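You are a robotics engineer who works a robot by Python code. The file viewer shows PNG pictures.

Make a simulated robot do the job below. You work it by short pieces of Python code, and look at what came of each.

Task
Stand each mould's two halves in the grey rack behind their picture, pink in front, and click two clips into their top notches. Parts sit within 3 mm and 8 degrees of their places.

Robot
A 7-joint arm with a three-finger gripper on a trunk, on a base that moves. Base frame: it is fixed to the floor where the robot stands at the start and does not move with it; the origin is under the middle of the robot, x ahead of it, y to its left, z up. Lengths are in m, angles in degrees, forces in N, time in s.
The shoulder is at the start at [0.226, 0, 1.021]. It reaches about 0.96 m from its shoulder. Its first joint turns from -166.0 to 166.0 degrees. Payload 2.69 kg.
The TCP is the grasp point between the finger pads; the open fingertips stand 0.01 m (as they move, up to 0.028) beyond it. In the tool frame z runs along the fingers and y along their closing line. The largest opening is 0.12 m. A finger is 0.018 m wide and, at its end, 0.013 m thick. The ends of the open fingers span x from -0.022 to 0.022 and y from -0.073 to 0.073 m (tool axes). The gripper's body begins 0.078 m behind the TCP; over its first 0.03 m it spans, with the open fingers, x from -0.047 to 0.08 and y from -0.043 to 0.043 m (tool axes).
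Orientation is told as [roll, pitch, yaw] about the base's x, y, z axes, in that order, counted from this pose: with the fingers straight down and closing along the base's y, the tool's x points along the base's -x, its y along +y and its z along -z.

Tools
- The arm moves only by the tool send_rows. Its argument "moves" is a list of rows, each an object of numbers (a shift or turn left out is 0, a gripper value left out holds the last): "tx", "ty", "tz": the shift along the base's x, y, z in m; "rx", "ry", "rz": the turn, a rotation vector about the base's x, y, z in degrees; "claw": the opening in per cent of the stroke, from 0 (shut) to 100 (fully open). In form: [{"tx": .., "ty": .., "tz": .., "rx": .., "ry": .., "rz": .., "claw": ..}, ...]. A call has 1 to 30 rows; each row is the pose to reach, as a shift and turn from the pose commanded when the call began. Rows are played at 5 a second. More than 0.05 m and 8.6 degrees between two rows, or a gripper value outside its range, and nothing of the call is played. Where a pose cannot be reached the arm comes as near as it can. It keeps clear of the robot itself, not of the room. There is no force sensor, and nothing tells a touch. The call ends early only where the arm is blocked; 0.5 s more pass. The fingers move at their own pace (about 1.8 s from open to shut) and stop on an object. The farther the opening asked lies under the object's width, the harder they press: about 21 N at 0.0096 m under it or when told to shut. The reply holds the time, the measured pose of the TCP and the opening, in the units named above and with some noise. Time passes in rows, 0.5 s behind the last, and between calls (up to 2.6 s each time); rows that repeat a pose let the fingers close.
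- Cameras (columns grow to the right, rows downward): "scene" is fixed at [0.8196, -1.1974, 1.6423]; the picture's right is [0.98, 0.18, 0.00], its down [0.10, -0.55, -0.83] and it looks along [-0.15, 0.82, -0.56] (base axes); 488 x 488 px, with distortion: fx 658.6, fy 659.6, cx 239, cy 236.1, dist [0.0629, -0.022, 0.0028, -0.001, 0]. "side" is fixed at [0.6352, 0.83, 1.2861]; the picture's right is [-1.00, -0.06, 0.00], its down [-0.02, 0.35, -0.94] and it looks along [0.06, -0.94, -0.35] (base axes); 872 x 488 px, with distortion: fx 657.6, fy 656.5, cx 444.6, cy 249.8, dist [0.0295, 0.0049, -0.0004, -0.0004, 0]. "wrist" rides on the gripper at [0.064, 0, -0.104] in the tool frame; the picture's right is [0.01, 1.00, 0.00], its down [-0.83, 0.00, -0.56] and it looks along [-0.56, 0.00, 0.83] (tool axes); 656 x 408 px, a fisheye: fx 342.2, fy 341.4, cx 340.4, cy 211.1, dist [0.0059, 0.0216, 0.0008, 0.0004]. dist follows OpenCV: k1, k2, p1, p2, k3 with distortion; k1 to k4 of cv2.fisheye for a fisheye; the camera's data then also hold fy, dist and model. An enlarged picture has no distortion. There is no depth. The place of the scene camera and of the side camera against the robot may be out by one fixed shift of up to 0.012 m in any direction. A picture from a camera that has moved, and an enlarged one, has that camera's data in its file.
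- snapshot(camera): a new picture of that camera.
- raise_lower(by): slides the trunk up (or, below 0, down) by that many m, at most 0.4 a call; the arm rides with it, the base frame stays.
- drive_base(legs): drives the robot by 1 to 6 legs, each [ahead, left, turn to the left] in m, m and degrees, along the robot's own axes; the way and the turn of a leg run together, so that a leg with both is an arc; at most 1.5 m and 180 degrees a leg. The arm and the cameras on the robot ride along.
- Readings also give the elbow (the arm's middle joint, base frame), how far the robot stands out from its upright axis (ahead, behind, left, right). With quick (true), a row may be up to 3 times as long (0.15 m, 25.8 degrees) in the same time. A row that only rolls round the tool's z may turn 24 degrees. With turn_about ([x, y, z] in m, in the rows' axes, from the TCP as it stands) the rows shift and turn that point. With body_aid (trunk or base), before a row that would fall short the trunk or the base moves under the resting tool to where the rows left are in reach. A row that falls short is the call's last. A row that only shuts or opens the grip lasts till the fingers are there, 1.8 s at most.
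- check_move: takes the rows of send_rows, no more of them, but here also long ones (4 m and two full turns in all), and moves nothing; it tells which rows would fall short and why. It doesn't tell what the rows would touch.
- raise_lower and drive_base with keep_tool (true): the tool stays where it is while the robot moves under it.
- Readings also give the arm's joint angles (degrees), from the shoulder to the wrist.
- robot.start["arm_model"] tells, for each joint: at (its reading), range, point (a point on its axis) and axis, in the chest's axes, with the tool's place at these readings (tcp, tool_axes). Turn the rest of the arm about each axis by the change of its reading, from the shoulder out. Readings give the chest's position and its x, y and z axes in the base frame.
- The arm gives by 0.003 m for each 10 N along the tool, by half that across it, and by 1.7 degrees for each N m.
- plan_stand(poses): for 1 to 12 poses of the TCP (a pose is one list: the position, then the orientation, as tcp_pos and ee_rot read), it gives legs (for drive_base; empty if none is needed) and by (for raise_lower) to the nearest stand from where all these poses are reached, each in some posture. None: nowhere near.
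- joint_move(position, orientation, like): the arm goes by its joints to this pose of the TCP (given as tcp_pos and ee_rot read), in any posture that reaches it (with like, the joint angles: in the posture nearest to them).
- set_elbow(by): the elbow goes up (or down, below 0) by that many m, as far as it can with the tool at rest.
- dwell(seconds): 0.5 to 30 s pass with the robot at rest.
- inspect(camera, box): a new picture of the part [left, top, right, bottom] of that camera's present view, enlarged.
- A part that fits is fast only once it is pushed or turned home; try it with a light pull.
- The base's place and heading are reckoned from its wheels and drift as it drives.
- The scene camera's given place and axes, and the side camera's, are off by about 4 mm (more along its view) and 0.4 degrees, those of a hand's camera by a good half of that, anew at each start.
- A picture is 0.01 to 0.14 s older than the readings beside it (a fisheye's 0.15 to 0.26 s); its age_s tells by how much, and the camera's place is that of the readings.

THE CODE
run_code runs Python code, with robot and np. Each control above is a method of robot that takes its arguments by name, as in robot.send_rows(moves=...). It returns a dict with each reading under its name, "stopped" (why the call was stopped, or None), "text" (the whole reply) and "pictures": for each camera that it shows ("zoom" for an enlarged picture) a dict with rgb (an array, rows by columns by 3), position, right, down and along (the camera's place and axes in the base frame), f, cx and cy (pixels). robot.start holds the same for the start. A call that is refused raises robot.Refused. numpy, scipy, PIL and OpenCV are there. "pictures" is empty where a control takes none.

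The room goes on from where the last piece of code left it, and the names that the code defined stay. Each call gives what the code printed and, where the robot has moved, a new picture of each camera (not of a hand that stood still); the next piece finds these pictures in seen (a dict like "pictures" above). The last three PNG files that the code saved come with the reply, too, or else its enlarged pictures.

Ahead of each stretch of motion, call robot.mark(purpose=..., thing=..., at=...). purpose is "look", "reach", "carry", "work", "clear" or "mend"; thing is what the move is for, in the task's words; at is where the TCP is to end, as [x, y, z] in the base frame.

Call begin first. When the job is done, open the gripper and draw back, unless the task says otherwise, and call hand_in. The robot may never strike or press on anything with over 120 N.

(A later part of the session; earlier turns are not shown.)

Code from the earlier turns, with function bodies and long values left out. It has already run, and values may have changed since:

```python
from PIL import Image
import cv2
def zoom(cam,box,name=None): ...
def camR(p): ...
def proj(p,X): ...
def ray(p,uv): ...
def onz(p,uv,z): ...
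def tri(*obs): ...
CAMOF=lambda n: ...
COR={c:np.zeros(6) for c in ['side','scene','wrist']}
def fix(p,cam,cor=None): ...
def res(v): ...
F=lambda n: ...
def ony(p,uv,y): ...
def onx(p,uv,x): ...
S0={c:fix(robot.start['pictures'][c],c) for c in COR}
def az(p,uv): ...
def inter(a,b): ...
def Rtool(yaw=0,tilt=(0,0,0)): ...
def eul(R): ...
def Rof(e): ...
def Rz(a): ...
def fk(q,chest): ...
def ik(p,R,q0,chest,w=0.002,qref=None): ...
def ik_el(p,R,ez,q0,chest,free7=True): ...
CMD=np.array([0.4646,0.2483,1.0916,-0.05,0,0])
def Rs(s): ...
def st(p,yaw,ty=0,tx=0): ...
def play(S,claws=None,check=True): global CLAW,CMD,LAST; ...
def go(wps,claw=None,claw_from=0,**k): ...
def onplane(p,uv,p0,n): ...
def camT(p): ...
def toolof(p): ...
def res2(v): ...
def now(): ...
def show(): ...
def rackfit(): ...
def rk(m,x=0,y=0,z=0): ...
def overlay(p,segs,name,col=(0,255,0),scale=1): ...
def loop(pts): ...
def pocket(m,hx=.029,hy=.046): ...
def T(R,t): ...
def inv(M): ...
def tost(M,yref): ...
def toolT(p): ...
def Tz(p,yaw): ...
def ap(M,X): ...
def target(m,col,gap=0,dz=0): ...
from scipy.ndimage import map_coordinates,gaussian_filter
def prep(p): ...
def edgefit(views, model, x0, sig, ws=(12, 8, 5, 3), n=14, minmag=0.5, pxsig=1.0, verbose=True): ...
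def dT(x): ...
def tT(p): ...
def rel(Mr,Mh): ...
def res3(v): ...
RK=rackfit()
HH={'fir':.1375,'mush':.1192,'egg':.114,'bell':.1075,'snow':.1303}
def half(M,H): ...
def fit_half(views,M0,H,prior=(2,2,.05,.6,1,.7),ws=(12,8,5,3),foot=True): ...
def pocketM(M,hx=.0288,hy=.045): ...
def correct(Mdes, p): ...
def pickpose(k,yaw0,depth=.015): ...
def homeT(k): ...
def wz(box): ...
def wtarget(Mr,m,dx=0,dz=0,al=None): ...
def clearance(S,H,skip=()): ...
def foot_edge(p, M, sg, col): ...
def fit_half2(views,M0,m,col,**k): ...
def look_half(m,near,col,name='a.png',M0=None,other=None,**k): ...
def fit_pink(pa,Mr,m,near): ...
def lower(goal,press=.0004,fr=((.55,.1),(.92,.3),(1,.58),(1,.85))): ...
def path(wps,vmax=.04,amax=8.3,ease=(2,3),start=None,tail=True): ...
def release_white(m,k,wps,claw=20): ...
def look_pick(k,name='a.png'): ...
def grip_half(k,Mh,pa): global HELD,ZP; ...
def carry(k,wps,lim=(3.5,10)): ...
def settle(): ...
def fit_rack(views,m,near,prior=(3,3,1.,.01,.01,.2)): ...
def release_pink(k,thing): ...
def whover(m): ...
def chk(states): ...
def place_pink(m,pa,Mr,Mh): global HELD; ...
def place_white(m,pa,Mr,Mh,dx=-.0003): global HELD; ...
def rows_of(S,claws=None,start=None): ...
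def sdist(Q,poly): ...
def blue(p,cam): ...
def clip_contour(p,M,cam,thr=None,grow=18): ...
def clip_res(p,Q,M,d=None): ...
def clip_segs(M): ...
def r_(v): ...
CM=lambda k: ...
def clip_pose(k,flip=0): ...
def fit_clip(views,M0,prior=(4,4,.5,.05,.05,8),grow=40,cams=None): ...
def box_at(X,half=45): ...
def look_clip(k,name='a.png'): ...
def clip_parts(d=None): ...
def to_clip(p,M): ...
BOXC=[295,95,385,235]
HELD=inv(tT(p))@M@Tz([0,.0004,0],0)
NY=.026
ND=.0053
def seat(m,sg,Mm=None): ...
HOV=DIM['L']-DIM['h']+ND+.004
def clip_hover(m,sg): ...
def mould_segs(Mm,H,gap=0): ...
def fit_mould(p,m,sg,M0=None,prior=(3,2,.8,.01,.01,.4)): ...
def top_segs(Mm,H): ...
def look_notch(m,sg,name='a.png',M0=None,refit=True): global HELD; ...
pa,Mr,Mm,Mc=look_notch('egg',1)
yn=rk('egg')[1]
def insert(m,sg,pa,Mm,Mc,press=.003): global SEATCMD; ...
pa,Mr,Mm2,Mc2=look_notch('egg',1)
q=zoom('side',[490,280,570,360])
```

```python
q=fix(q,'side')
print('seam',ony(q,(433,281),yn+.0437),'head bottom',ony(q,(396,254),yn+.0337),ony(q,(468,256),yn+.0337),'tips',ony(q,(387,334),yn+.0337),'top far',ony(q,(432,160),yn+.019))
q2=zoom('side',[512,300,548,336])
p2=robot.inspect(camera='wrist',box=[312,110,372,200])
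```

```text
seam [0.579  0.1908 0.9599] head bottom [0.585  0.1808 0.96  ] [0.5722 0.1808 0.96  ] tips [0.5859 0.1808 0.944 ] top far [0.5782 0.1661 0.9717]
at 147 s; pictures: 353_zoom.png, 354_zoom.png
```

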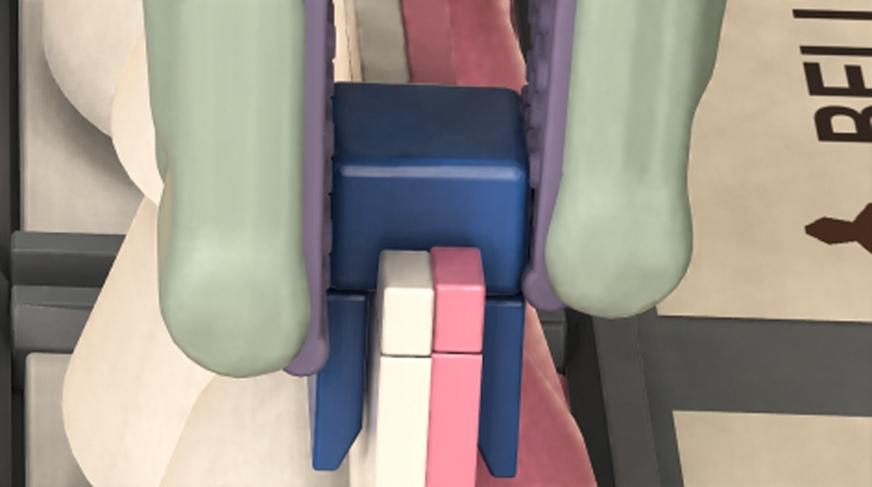

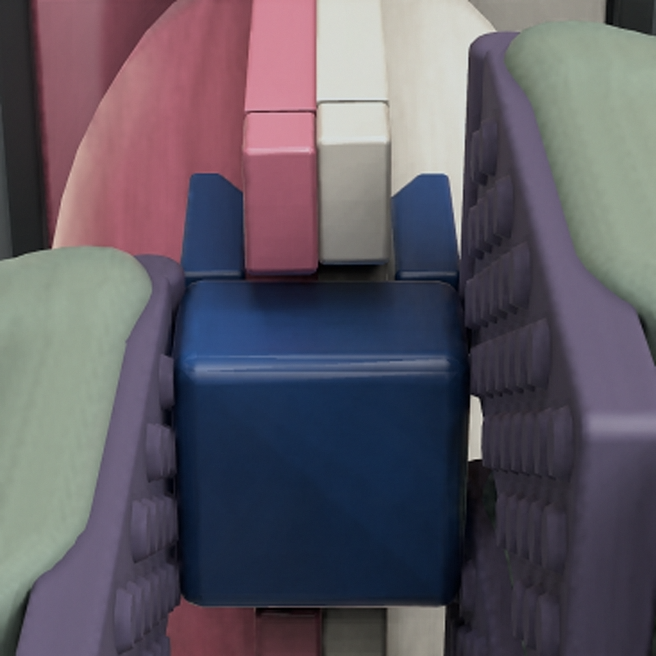

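```python
def shift(a,b,box):
    l,t,r_,bt=box;g=lambda p:cv2.cvtColor(np.ascontiguousarray(p['rgb'][t:bt,l:r_]),cv2.COLOR_RGB2GRAY).astype(np.float32)
    return np.round(cv2.phaseCorrelate(g(a),g(b))[0],1)
qa=zoom('side',[490,280,570,360])
dz=lambda z:SEATCMD+[0,0,z,0,0,0]
r=play([dz(-.0045),dz(-.006),dz(-.006),dz(-.002),dz(.0015),dz(.003),dz(.003)])
settle()
qb=zoom('side',[490,280,570,360]);Image.fromarray(np.hstack([qa['rgb'][:,220:660],qb['rgb'][:,220:660]])).save('b.png')
pa,Mr,Mm2,Mc2=look_notch('egg',1)
```

```text
cmd [  0.5784   0.1745   0.9847 -91.1512   0.       0.    ] n 7 | tcp [0.5782, 0.174, 0.9853] [0.3, -0.1, -91.1] gap 0.0164 q [29.6, 109.9, -63.6, 127.9, -58.3, 97.0, 16.2] elbow [0.6403, -0.1793, 1.1595] trunk [-0.598, 0.015] t 149.1
  fit n 144 inl 143 med 0.22
  rack [-1.26  0.5  -0.3   0.    0.   -0.04]
  fit n 15 inl 15 med 0.07
  fit n 90 inl 80 med 0.53
  mould [-1.68  0.   -0.    0.    0.   -0.01] [ 0.1  -0.47 -0.73 -0.    0.    0.14]
  clip [-0.   -0.03 -0.12 -0.16 -0.03 -0.14] n 549 med 1.62
mould in pocket [-1.52 -0.47 -0.73 -0.    0.    0.12] | clip from seat [-0.01  0.65  0.86  0.29 -0.45  0.17] | held [ 0.1537 -0.4952 12.5752]
at 150 s; pictures: scene, wrist, side, b.png, a.png
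```

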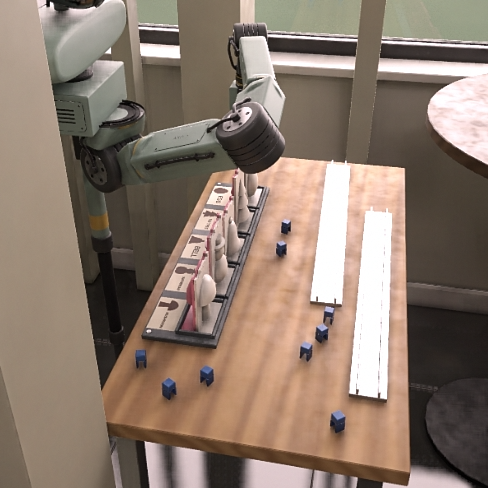

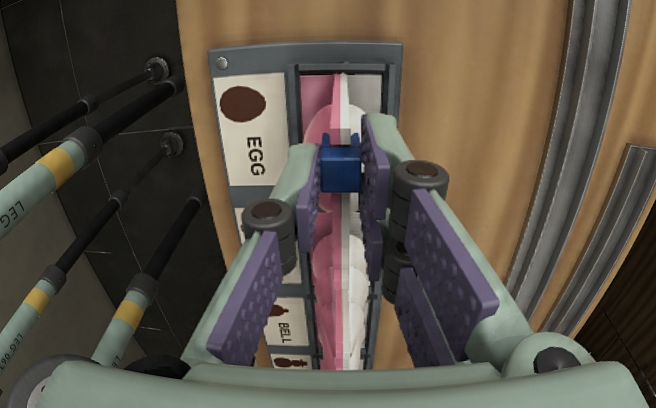

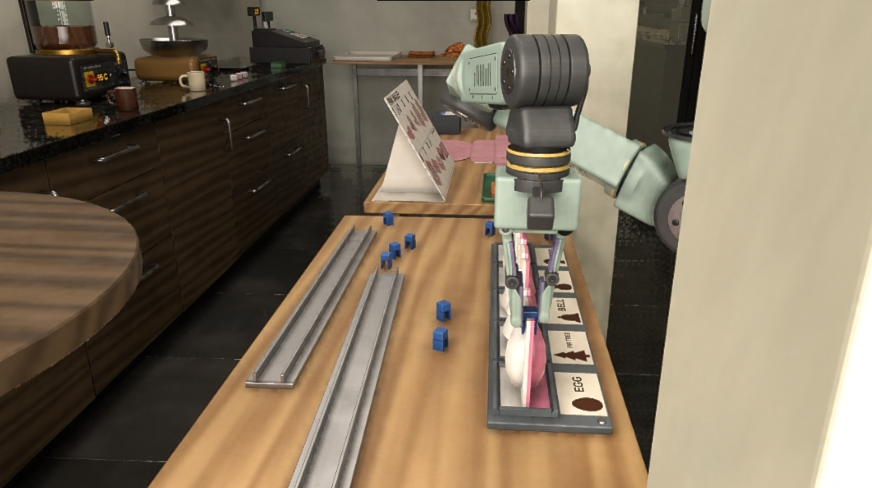

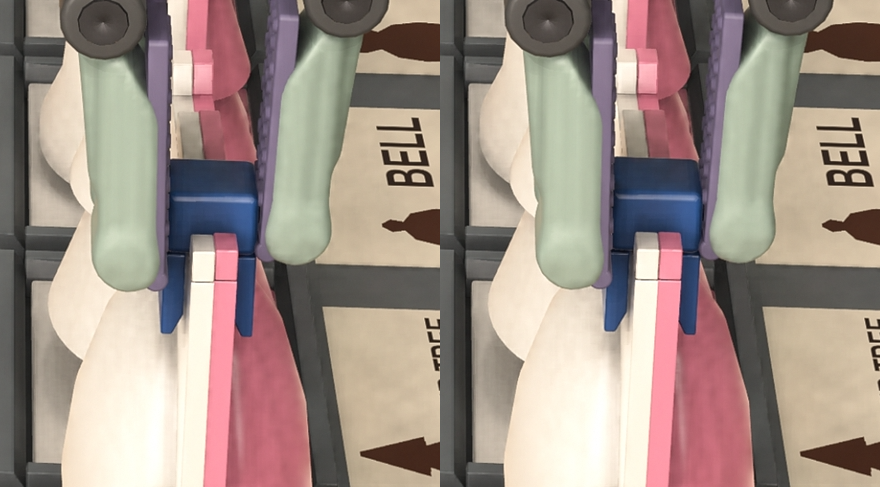

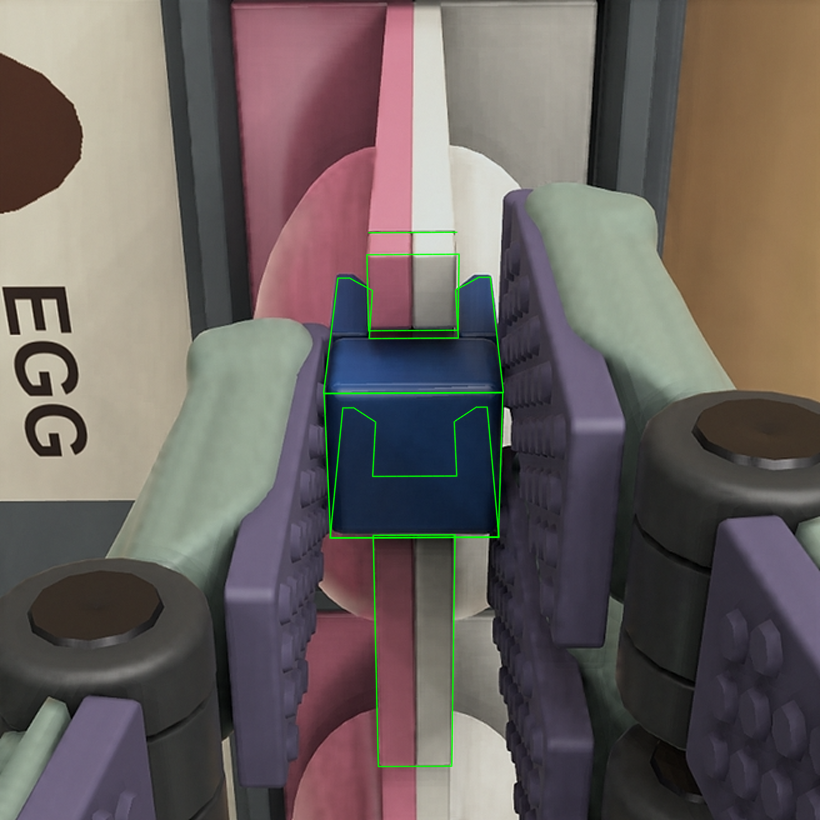

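```python
r=play([dz(.0045),dz(.0055),dz(.0055)])
settle()
qc=zoom('side',[490,280,570,360]);Image.fromarray(np.hstack([qb['rgb'][:,220:660],qc['rgb'][:,220:660]])).save('b.png')
print('finger',shift(qb,qc,(300,180,385,300)),'tab',shift(qb,qc,(412,262,465,310)),'bulge',shift(qb,qc,(270,330,380,470)))
pa,Mr,Mm2,Mc2=look_notch('egg',1,name=None)
```

```text
cmd [  0.5784   0.1745   0.9872 -91.1512   0.       0.    ] n 3 | tcp [0.578, 0.1741, 0.9877] [0.2, -0.1, -91.0] gap 0.0164 q [29.6, 110.0, -63.3, 127.5, -57.9, 97.4, 16.0] elbow [0.6407, -0.1725, 1.1582] trunk [-0.598, 0.015] t 150.3
finger [ -2.  -17.2] tab [-2.3  0.4] bulge [-0. -0.]
  fit n 146 inl 145 med 0.16
  rack [-1.76  1.31 -0.95  0.    0.    0.01]
  fit n 36 inl 36 med 0.23
  fit n 78 inl 65 med 0.54
  mould [-1.49 -0.    0.    0.   -0.    0.31] [ 0.44 -0.41 -0.2  -0.    0.   -0.03]
  clip [-0.01  0.12  0.08  0.1  -0.2   0.09] n 505 med 1.28
mould in pocket [-0.92 -0.41 -0.2  -0.   -0.    0.28] | clip from seat [-0.03  0.17  3.86  0.57 -0.46  0.17] | held [ 0.2726 -0.5022 12.4958]
at 151 s; pictures: scene, wrist, side, b.png
```

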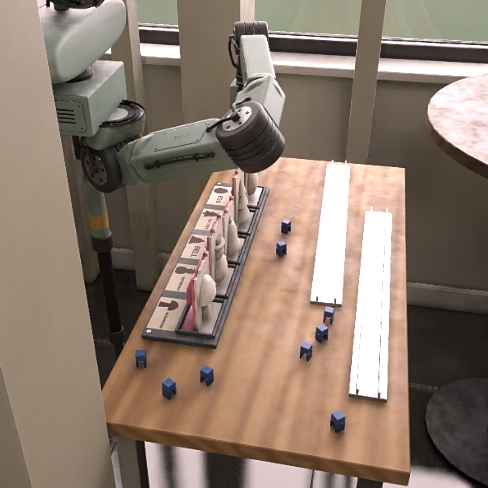

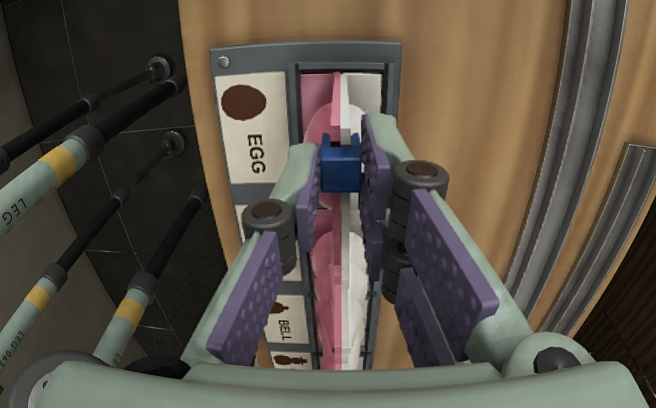

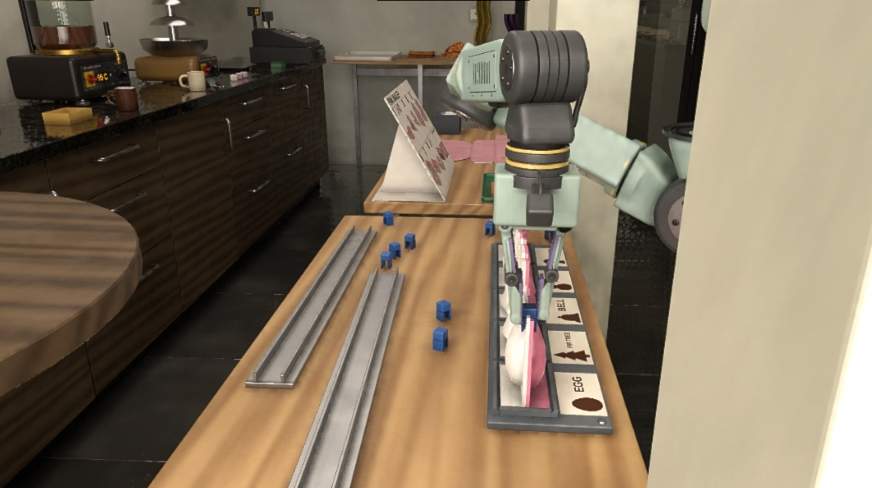

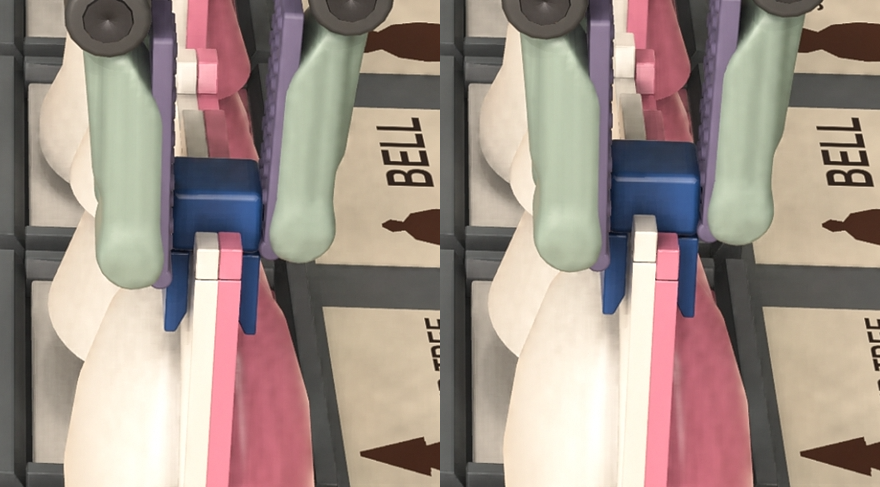

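```python
def leave(k,m,mid=None,flip=0,stop=0.):
    robot.mark(purpose='work',thing='clip',at=[float(x) for x in SEATCMD[:3]])
    play([dz(.0025),dz(0),dz(-.0005)])
    robot.mark(purpose='clear',thing='clip',at=[float(x) for x in SEATCMD[:3]+[0,0,.025]])
    play([CMD],[24]);c=CMD.copy()
    if k is None: return
    g=clip_pose(k,flip)
    robot.mark(purpose='reach',thing='clip',at=[float(x) for x in g[:3]])
    wps=[c+[0,0,.022,0,0,0]]+mid(c,g)+[g+[0,0,.05,0,0,0]]+([g+[0,0,stop,0,0,0]] if stop<.05 else [])
    return go(wps,ease=(1,2))
r=leave('k2','egg',lambda c,g:[st([.635,.15,1.012],-80),st([.69,.055,.975],-36)],stop=.02)
p,M=look_clip('k2')
q=zoom('side',[490,280,570,420]);Image.fromarray(q['rgb']).save('b.png')
```

```text
cmd [  0.5784   0.1745   0.9812 -91.1512   0.       0.    ] n 3 | tcp [0.5783, 0.1741, 0.9836] [0.2, 0.0, -91.2] gap 0.0164 q [29.5, 109.8, -63.9, 127.7, -58.4, 97.0, 16.0] elbow [0.6401, -0.1796, 1.1571] trunk [-0.598, 0.015] t 151.5
cmd [  0.5784   0.1745   0.9812 -91.1512   0.       0.    ] n 1 | tcp [0.578, 0.1744, 0.9821] [0.2, -0.1, -91.2] gap 0.0288 q [29.5, 109.7, -64.1, 128.1, -58.5, 96.7, 16.3] elbow [0.6393, -0.1756, 1.1602] trunk [-0.598, 0.015] t 152.3
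cmd [  0.6861   0.0323   0.9012 -22.626    0.       0.    ] n 13 | tcp [0.687, 0.0314, 0.9037] [0.0, 0.3, -22.7] gap 0.0288 q [54.9, 101.5, -75.3, 128.2, -71.7, 94.1, -81.7] elbow [0.5657, -0.3086, 1.1009] trunk [-0.598, 0.015] t 155.3
  clip [ 0.32 -0.29 -0.31 -0.   -0.    0.29] n 531 med 0.96
clip top in tool mm [-0.3964  0.2132 33.1879] yaw off 0.35999999999999943
at 155 s; pictures: scene, wrist, side, a.png, b.png
```

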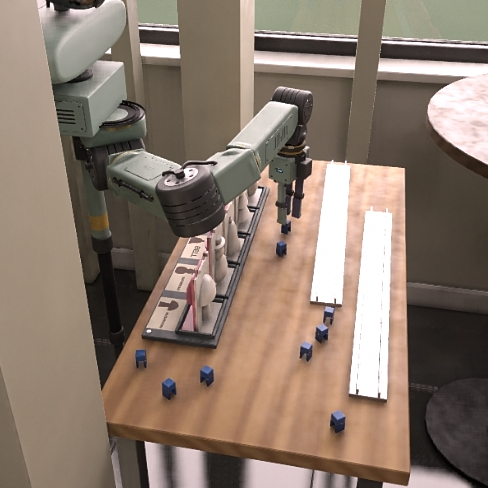

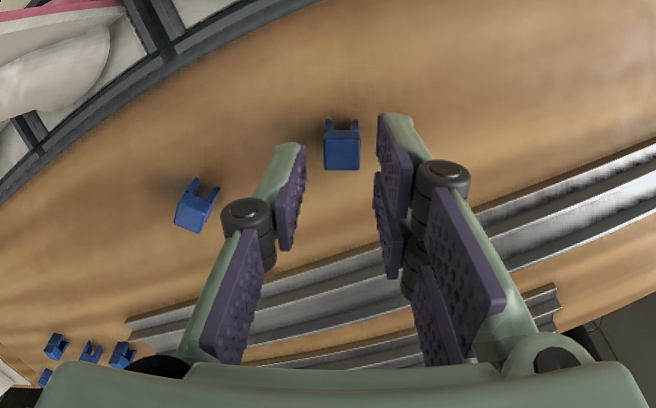

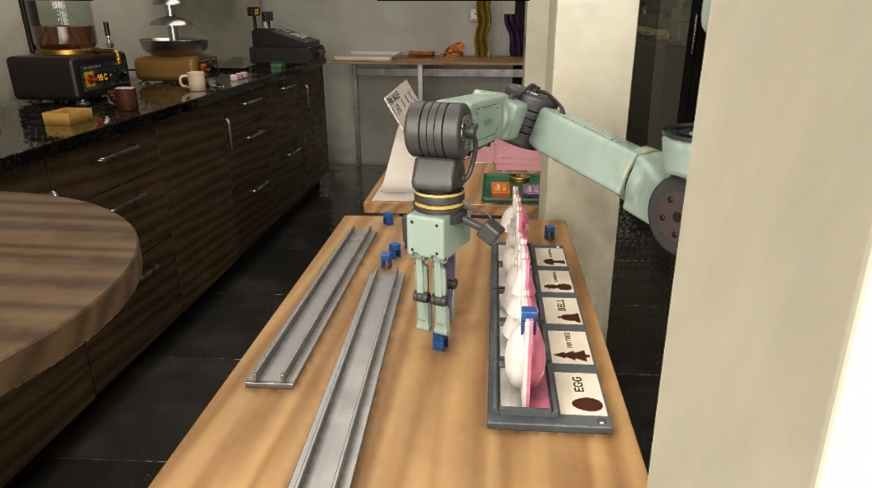

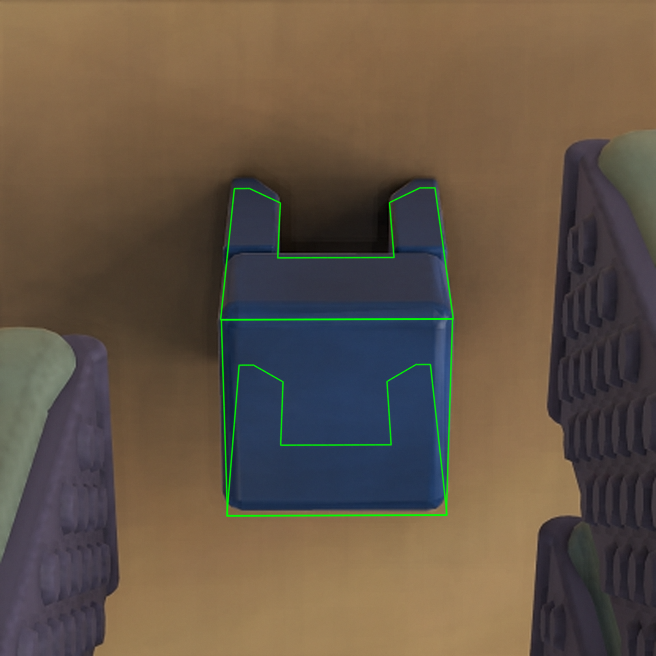

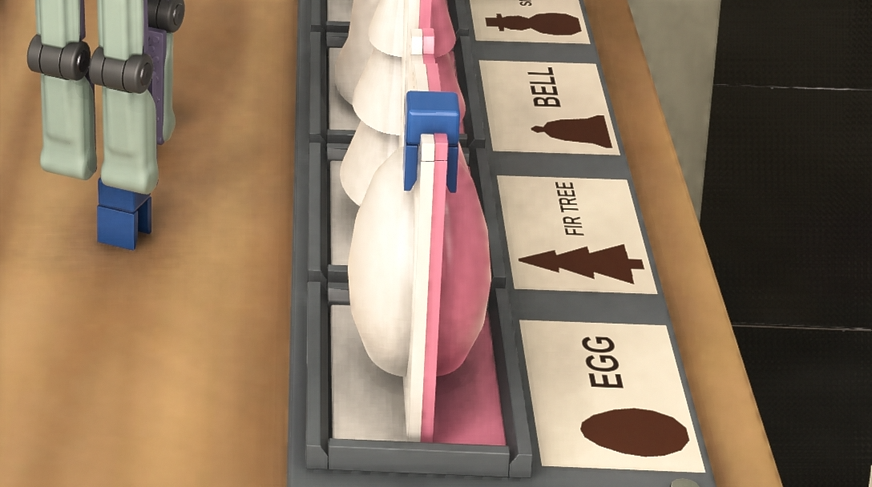

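```python
def grab(p,M):
    global HELD
    g=to_clip(p,M@Tz([0,.0003,0],0));go([g],vmax=.025,ease=(0,1));r=play([CMD],[0])
    assert .0145<r['finger_gap']<.0175,r['finger_gap']
    HELD=T(np.array([[0,1,0],[1,0,0],[0,0,-1.]]),[0,-.0004,.0125])
    p=wz(BOXC);Mc=fit_clip([p],tT(p)@HELD,prior=(2,2,1,.5,.5,1),grow=25);HELD=inv(tT(p))@Mc;print('held',HELD[:3,3]*1000)
def clip_carry(m,sg,mid):
    goal=clip_hover(m,sg)+[-.001,.0005,-.001,0,0,0];c=CMD.copy()
    robot.mark(purpose='carry',thing='clip',at=[float(x) for x in goal[:3]-[0,0,HOV]])
    r=go([c+[0,0,.04,0,0,0]]+mid(c,goal)+[goal],ease=(2,2));settle()
grab(p,M)
clip_carry('egg',-1,lambda c,g:[st([.675,.085,g[2]-.02],-50),st([.62,g[1],g[2]+.012],-83)])
pa,Mr,Mm,Mc=look_notch('egg',-1)
```

```text
cmd [  0.6862   0.0326   0.8812 -22.266    0.       0.    ] n 2 | tcp [0.6859, 0.032, 0.8837] [0.0, 0.2, -22.1] gap 0.0288 q [54.8, 100.1, -77.9, 129.3, -74.3, 92.7, -81.8] elbow [0.5646, -0.3086, 1.0923] trunk [-0.598, 0.015] t 156.0
cmd [  0.6862   0.0326   0.8812 -22.266    0.       0.    ] n 1 | tcp [0.6859, 0.0319, 0.8833] [0.0, 0.2, -22.1] gap 0.0165 q [54.8, 100.1, -77.9, 129.3, -74.3, 92.7, -81.8] elbow [0.5659, -0.3089, 1.092] trunk [-0.598, 0.015] t 156.8
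  clip [-0.16  0.18  0.48 -0.14  0.05  0.09] n 505 med 3.24
held [ 0.1814 -0.5556 12.0236]
cmd [  0.5795   0.122    1.0083 -90.8512   0.       0.    ] n 13 | tcp [0.5782, 0.1217, 1.0098] [0.0, 0.1, -90.7] gap 0.0165 q [41.2, 111.9, -57.6, 130.0, -52.3, 97.9, 8.9] elbow [0.6012, -0.2335, 1.173] trunk [-0.598, 0.015] t 159.9
  fit n 126 inl 126 med 0.02
  rack [-0.23  0.21  0.14 -0.    0.    0.02]
  fit n 28 inl 28 med 0.24
  fit n 43 inl 29 med 1.02
  mould [-0.92 -0.   -0.   -0.   -0.    0.21] [ 0.15 -0.49 -0.46 -0.   -0.   -0.02]
  clip [ 0.03  0.26  0.17  1.23 -0.1  -0.03] n 495 med 0.81
mould in pocket [-0.86 -0.49 -0.46 -0.   -0.    0.19] | clip from seat [-0.32  0.9  24.92  1.37  0.04 -0.04] | held [ 0.4454 -0.5244 11.8507]
at 160 s; pictures: scene, wrist, side, a.png
```

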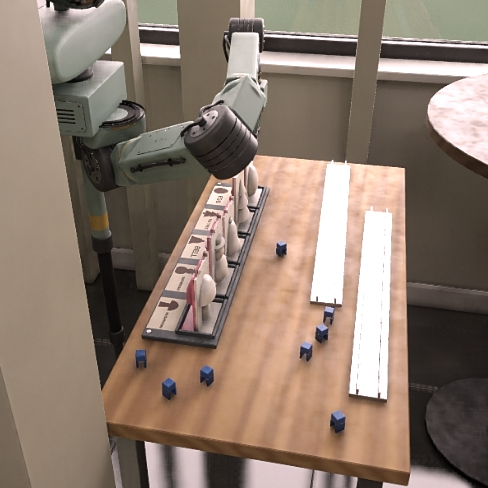

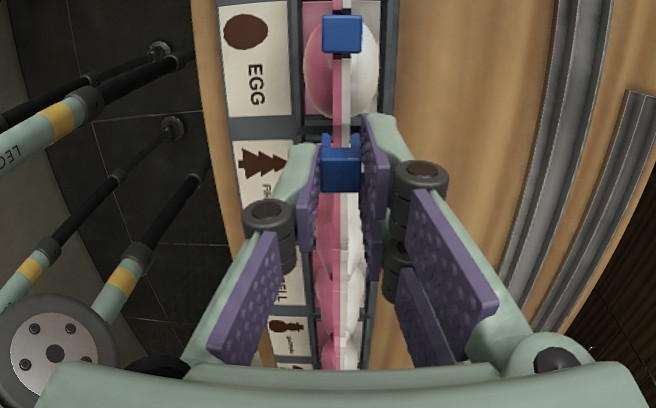

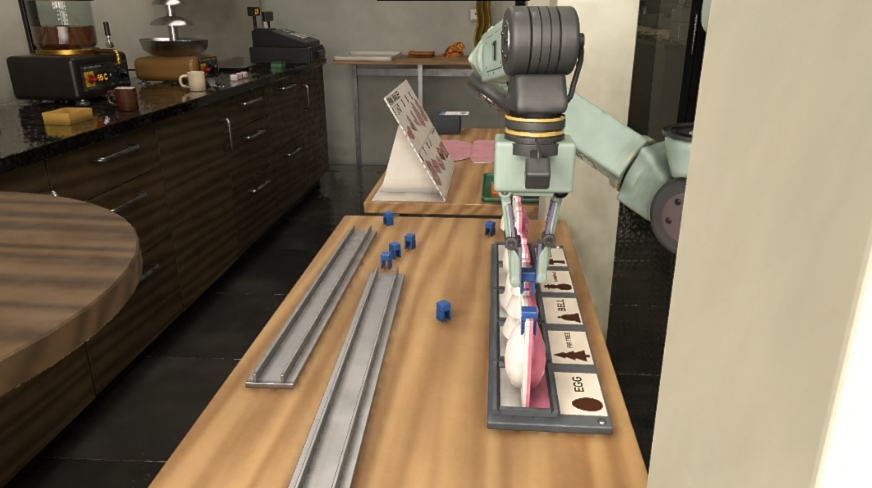

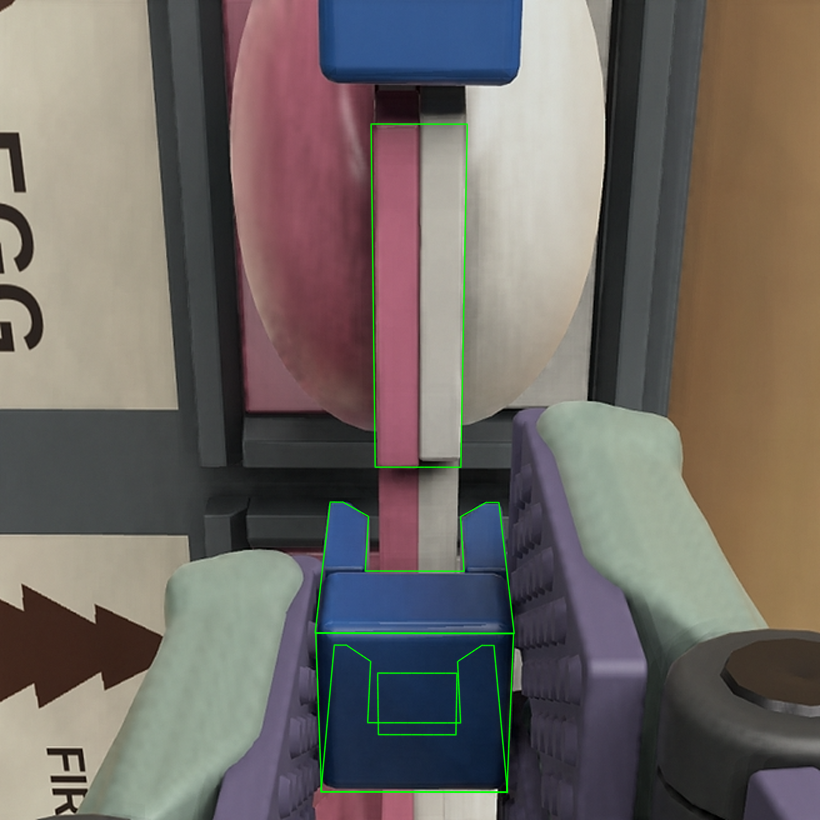

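```python
def press_pull(m,sg,pa,Mm,Mc,press=.0055,pull=.005):
    global PP
    insert(m,sg,pa,Mm,Mc,press=press)
    box=[300,0,380,140] if sg<0 else [300,70,380,215]
    pr=wz(box);sb=side_box(m,sg);qa=zoom('side',sb);cb=side_box(m,sg,'scene');ca=zoom('scene',cb)
    play([dz(-.002),dz(.002),dz(pull),dz(pull)]);settle()
    pl=wz(box);qb=zoom('side',sb);c2=zoom('scene',cb)
    Image.fromarray(np.hstack([pr['rgb'][:,120:540],pl['rgb'][:,120:540]])).save('a.png')
    Image.fromarray(np.hstack([qa['rgb'][:,286:586],qb['rgb'][:,286:586],ca['rgb'][:487,114:374],c2['rgb'][:487,114:374]])).save('b.png')
    PP=(pr,pl,qa,qb,ca,c2)
def side_box(m,sg,cam='side'):
    u,v=proj(S0[cam],rk(m,0,sg*.01,HH[m]-.005))[0];h=32 if cam=='side' else 40
    return [int(u-h),int(v-h),int(u+h),int(v+h)]
S0={c:fix(robot.start['pictures'][c],c) for c in COR}
press_pull('egg',-1,pa,Mm@Tz([0,.0004,0],0),Mc)
```

```text
d [ 0.0003 -0.0005 -0.0247  0.04    0.      0.    ]
cmd [  0.5798   0.1215   0.9781 -90.8112   0.       0.    ] n 9 | tcp [0.5802, 0.1209, 0.9856] [0.1, 0.1, -90.7] gap 0.0165 q [41.4, 110.4, -60.7, 132.7, -55.3, 95.6, 9.4] elbow [0.6066, -0.2375, 1.1664] trunk [-0.598, 0.015] t 162.4
cmd [  0.5798   0.1215   0.9886 -90.8112   0.       0.    ] n 4 | tcp [0.5793, 0.1226, 0.9916] [0.0, 0.2, -90.6] gap 0.0165 q [41.4, 110.8, -59.8, 132.0, -54.4, 96.2, 9.2] elbow [0.6054, -0.2353, 1.165] trunk [-0.598, 0.015] t 163.4
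at 164 s; pictures: scene, wrist, side, a.png, b.png
```

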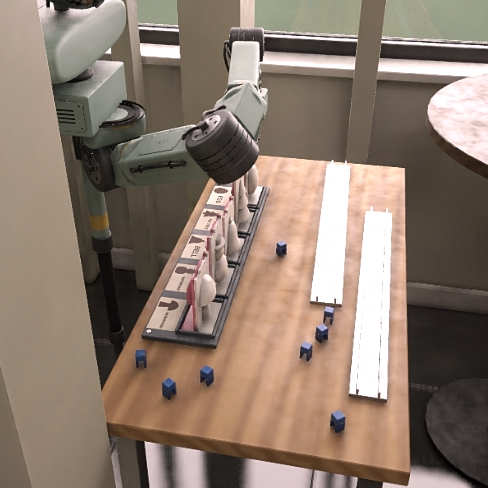

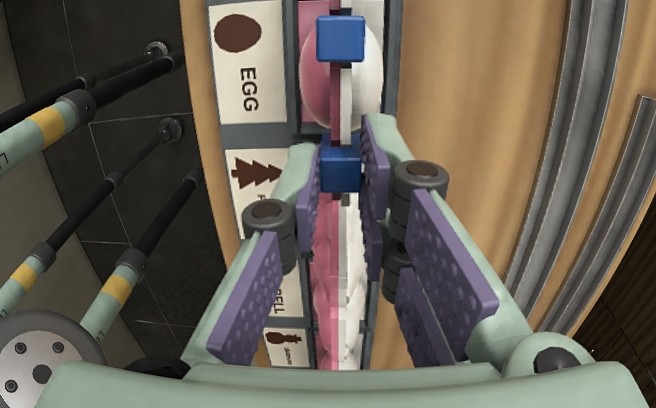

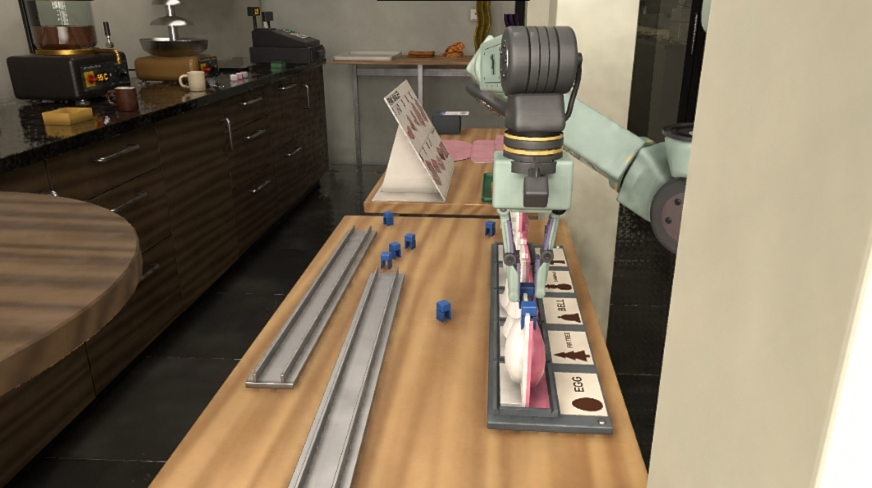

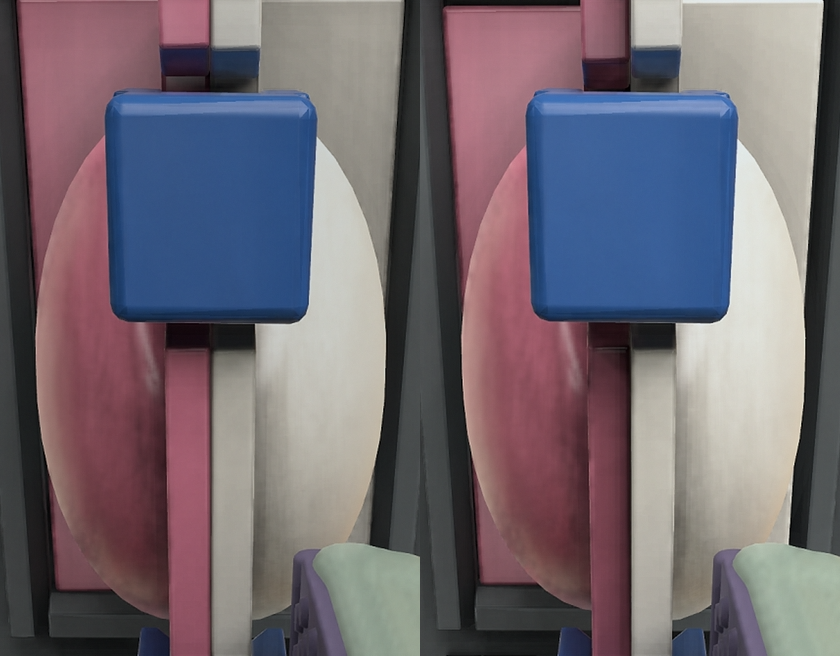

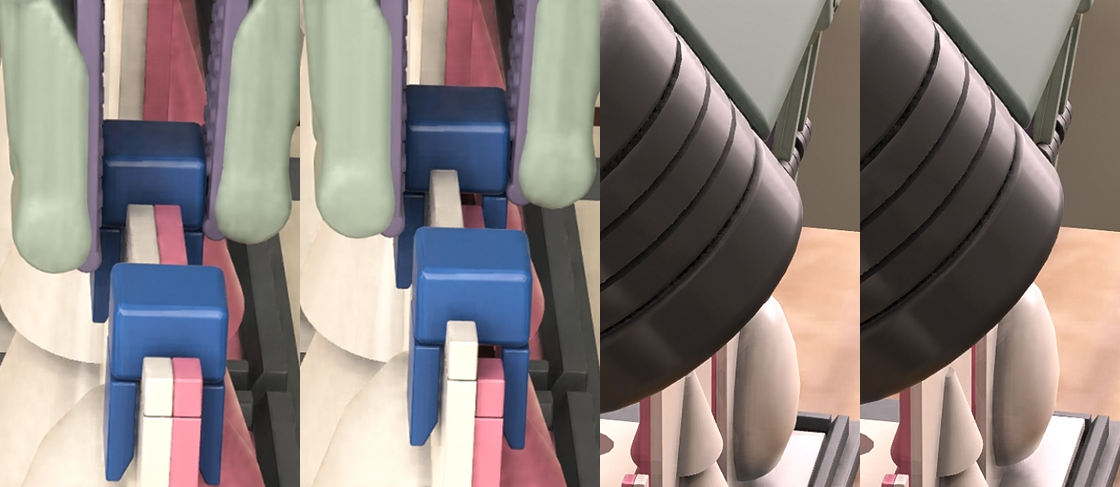

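```python
def leave(k,m,mid=None,flip=0,stop=0.02):
    robot.mark(purpose='work',thing='clip',at=[float(x) for x in SEATCMD[:3]])
    play([dz(.0015),dz(-.001),dz(-.002)])
    robot.mark(purpose='clear',thing='clip',at=[float(x) for x in SEATCMD[:3]+[0,0,.025]])
    play([CMD],[24]);c=CMD.copy()
    if k is None: return
    g=clip_pose(k,flip)
    robot.mark(purpose='reach',thing='clip',at=[float(x) for x in g[:3]])
    wps=[c+[0,0,.024,0,0,0]]+mid(c,g)+[g+[0,0,.055,0,0,0]]+([g+[0,0,stop,0,0,0]] if stop<.05 else [])
    return go(wps,ease=(1,2))
r=leave('k3','egg',lambda c,g:[st([.64,.11,1.015],-85),st([.69,-.03,.975],-55)])
p,M=look_clip('k3')
q=zoom('side',[490,280,570,420]);Image.fromarray(q['rgb']).save('b.png')
```

```text
cmd [  0.5798   0.1215   0.9816 -90.8112   0.       0.    ] n 3 | tcp [0.5801, 0.1215, 0.984] [0.1, 0.2, -90.6] gap 0.0165 q [41.4, 110.4, -60.6, 132.7, -55.2, 95.6, 9.3] elbow [0.6003, -0.2343, 1.1614] trunk [-0.598, 0.015] t 164.7
cmd [  0.5798   0.1215   0.9816 -90.8112   0.       0.    ] n 1 | tcp [0.5797, 0.1215, 0.9833] [0.1, 0.0, -90.6] gap 0.0285 q [41.3, 110.5, -60.9, 132.8, -55.4, 95.5, 9.4] elbow [0.6062, -0.2345, 1.1626] trunk [-0.598, 0.015] t 165.5
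cmd [  0.6873  -0.0553   0.9012 -48.8087   0.       0.    ] n 11 | tcp [0.6874, -0.0589, 0.9006] [0.0, -0.1, -48.9] gap 0.0285 q [69.7, 100.3, -74.8, 129.6, -72.4, 94.7, -69.0] elbow [0.492, -0.3609, 1.0932] trunk [-0.598, 0.015] t 168.1
  clip [ 2.26  0.11  1.11 -0.01 -0.01 -0.03] n 821 med 4.93
clip top in tool mm [ 0.7159  2.8422 31.1061] yaw off 0.0799999999999983
at 168 s; pictures: scene, wrist, side, a.png, b.png
```

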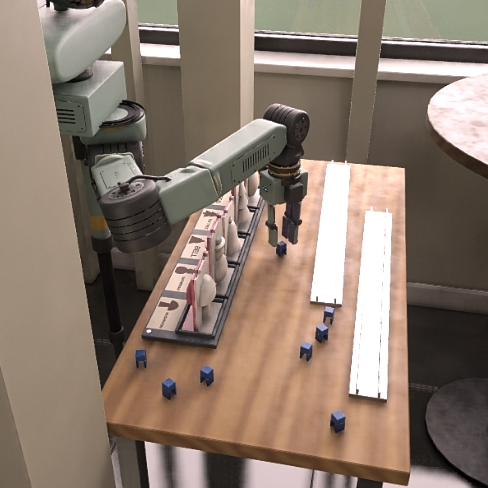

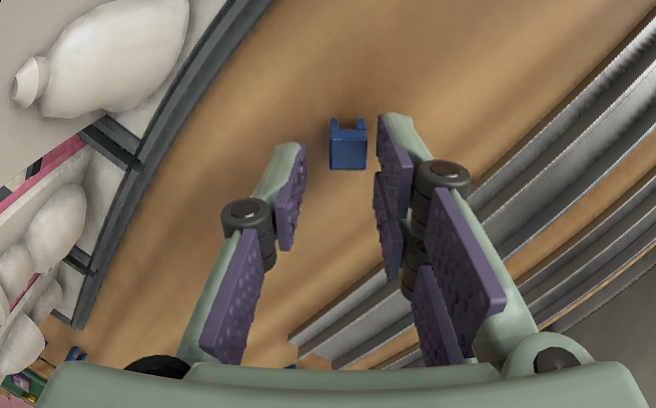

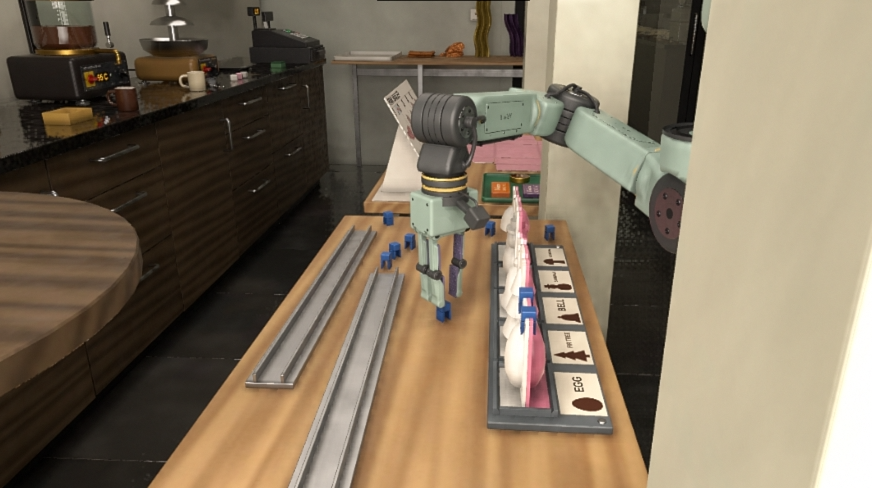

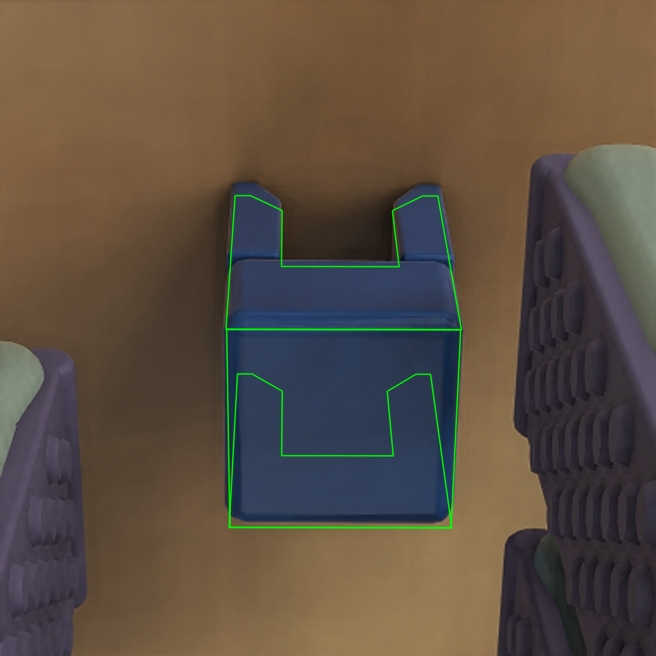

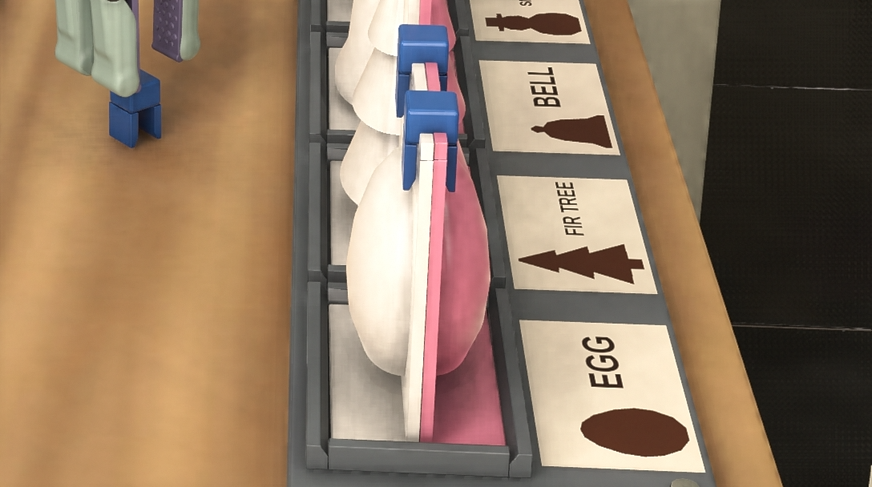

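```python
def blue(p,cam):
    im=p['rgb'].astype(float);R,G,B=[gaussian_filter(im[...,i],1.) for i in range(3)]
    f=(B-R)/(B+R+10) if cam=='scene' else np.minimum((B-R)/(B+R+10),(G-R)/(G+R+10)*4)+.06
    return f
settle();p,M=look_clip('k3',None)
grab(p,M@Tz([0,-.0003,0],0))
clip_carry('fir',1,lambda c,g:[st([.675,0,g[2]-.03],-65),st([.62,g[1]-.008,g[2]+.012],-86)])
pa,Mr,Mm,Mc=look_notch('fir',1)
```

```text
clip [ 0.93  1.23  2.09  0.02 -0.02 -0.3 ] n 600 med 0.99
clip top in tool mm [ 1.8522  1.503  30.1754] yaw off -0.1700000000000017
cmd [  0.6872  -0.0529   0.8812 -48.9787   0.       0.    ] n 2 | tcp [0.6855, -0.0531, 0.8826] [0.0, -0.1, -48.9] gap 0.0285 q [69.1, 99.3, -77.4, 130.8, -74.8, 93.2, -67.8] elbow [0.4951, -0.3537, 1.0876] trunk [-0.598, 0.015] t 169.3
cmd [  0.6872  -0.0529   0.8812 -48.9787   0.       0.    ] n 1 | tcp [0.6871, -0.0536, 0.8802] [0.0, -0.1, -48.9] gap 0.0162 q [69.1, 99.2, -77.5, 130.8, -75.0, 93.2, -67.9] elbow [0.4965, -0.361, 1.0878] trunk [-0.598, 0.015] t 170.3
  clip [-0.23 -0.54  3.57  0.39 -0.79  0.8 ] n 610 med 1.95
held [-0.5371 -0.627   8.9306]
cmd [  0.5787   0.063    1.0287 -90.8512   0.       0.    ] n 10 | tcp [0.5778, 0.0622, 1.0316] [0.0, -0.1, -90.5] gap 0.0162 q [54.6, 113.0, -51.8, 131.4, -47.2, 99.8, -0.7] elbow [0.5458, -0.292, 1.1815] trunk [-0.598, 0.015] t 172.8
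  fit n 224 inl 224 med 0.25
  rack [-1.37 -0.01 -1.5   0.    0.   -0.04]
  fit n 35 inl 35 med 0.2
  fit n 83 inl 72 med 0.46
  mould [-0.97 -0.    0.    0.    0.    0.01] [ 0.17 -0.97 -0.47  0.   -0.    0.03]
  clip [ 0.08  0.33  0.2  -0.13  0.26 -0.12] n 374 med 0.6
mould in pocket [-0.79 -0.97 -0.47  0.   -0.    0.04] | clip from seat [ 0.89  1.84 26.52  0.14 -0.5   1.02] | held [-0.2046 -0.5559  8.7291]
at 173 s; pictures: scene, wrist, side, a.png
```

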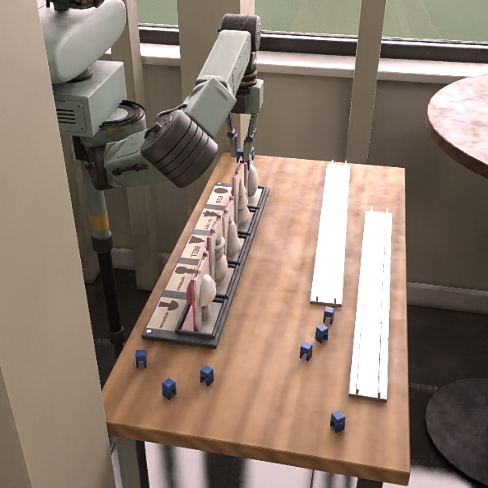

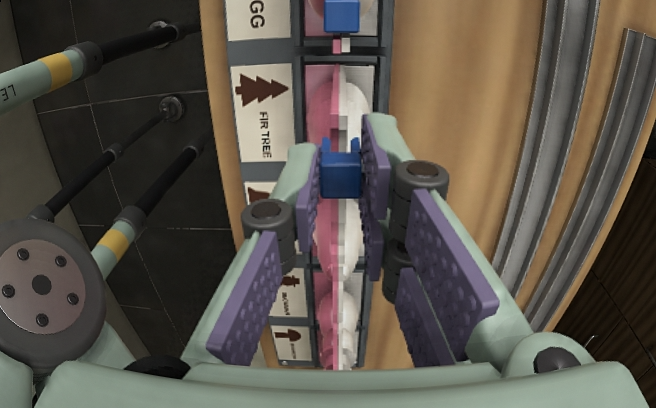

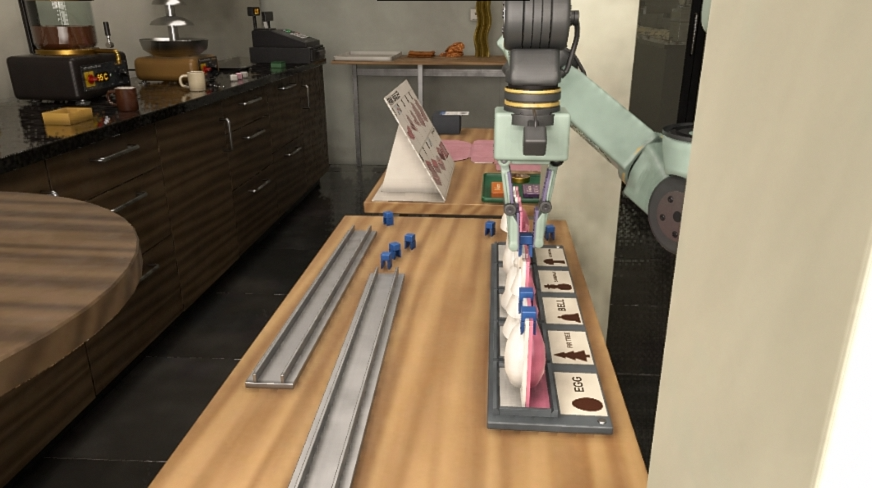

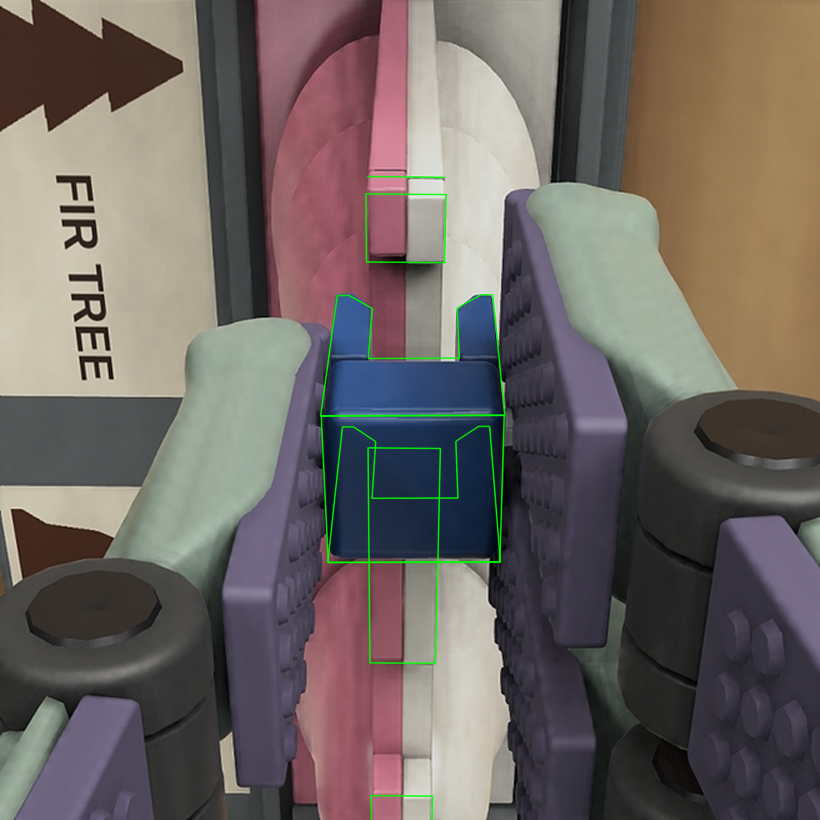

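```python
q=fix(zoom('side',[500,220,555,275]),'side')
Mn=Tz(rk('fir'),RK[2]);D=inv(Mm)@Mc
Mw=Mn@Tz([-.0008,-.0005,0],0)
overlay(q,top_segs(Mw,HH['fir'])+clip_segs(Mw@D),'a.png')
Image.fromarray(q['rgb']).save('b.png')
```

```text
at 173 s; pictures: a.png, b.png
```

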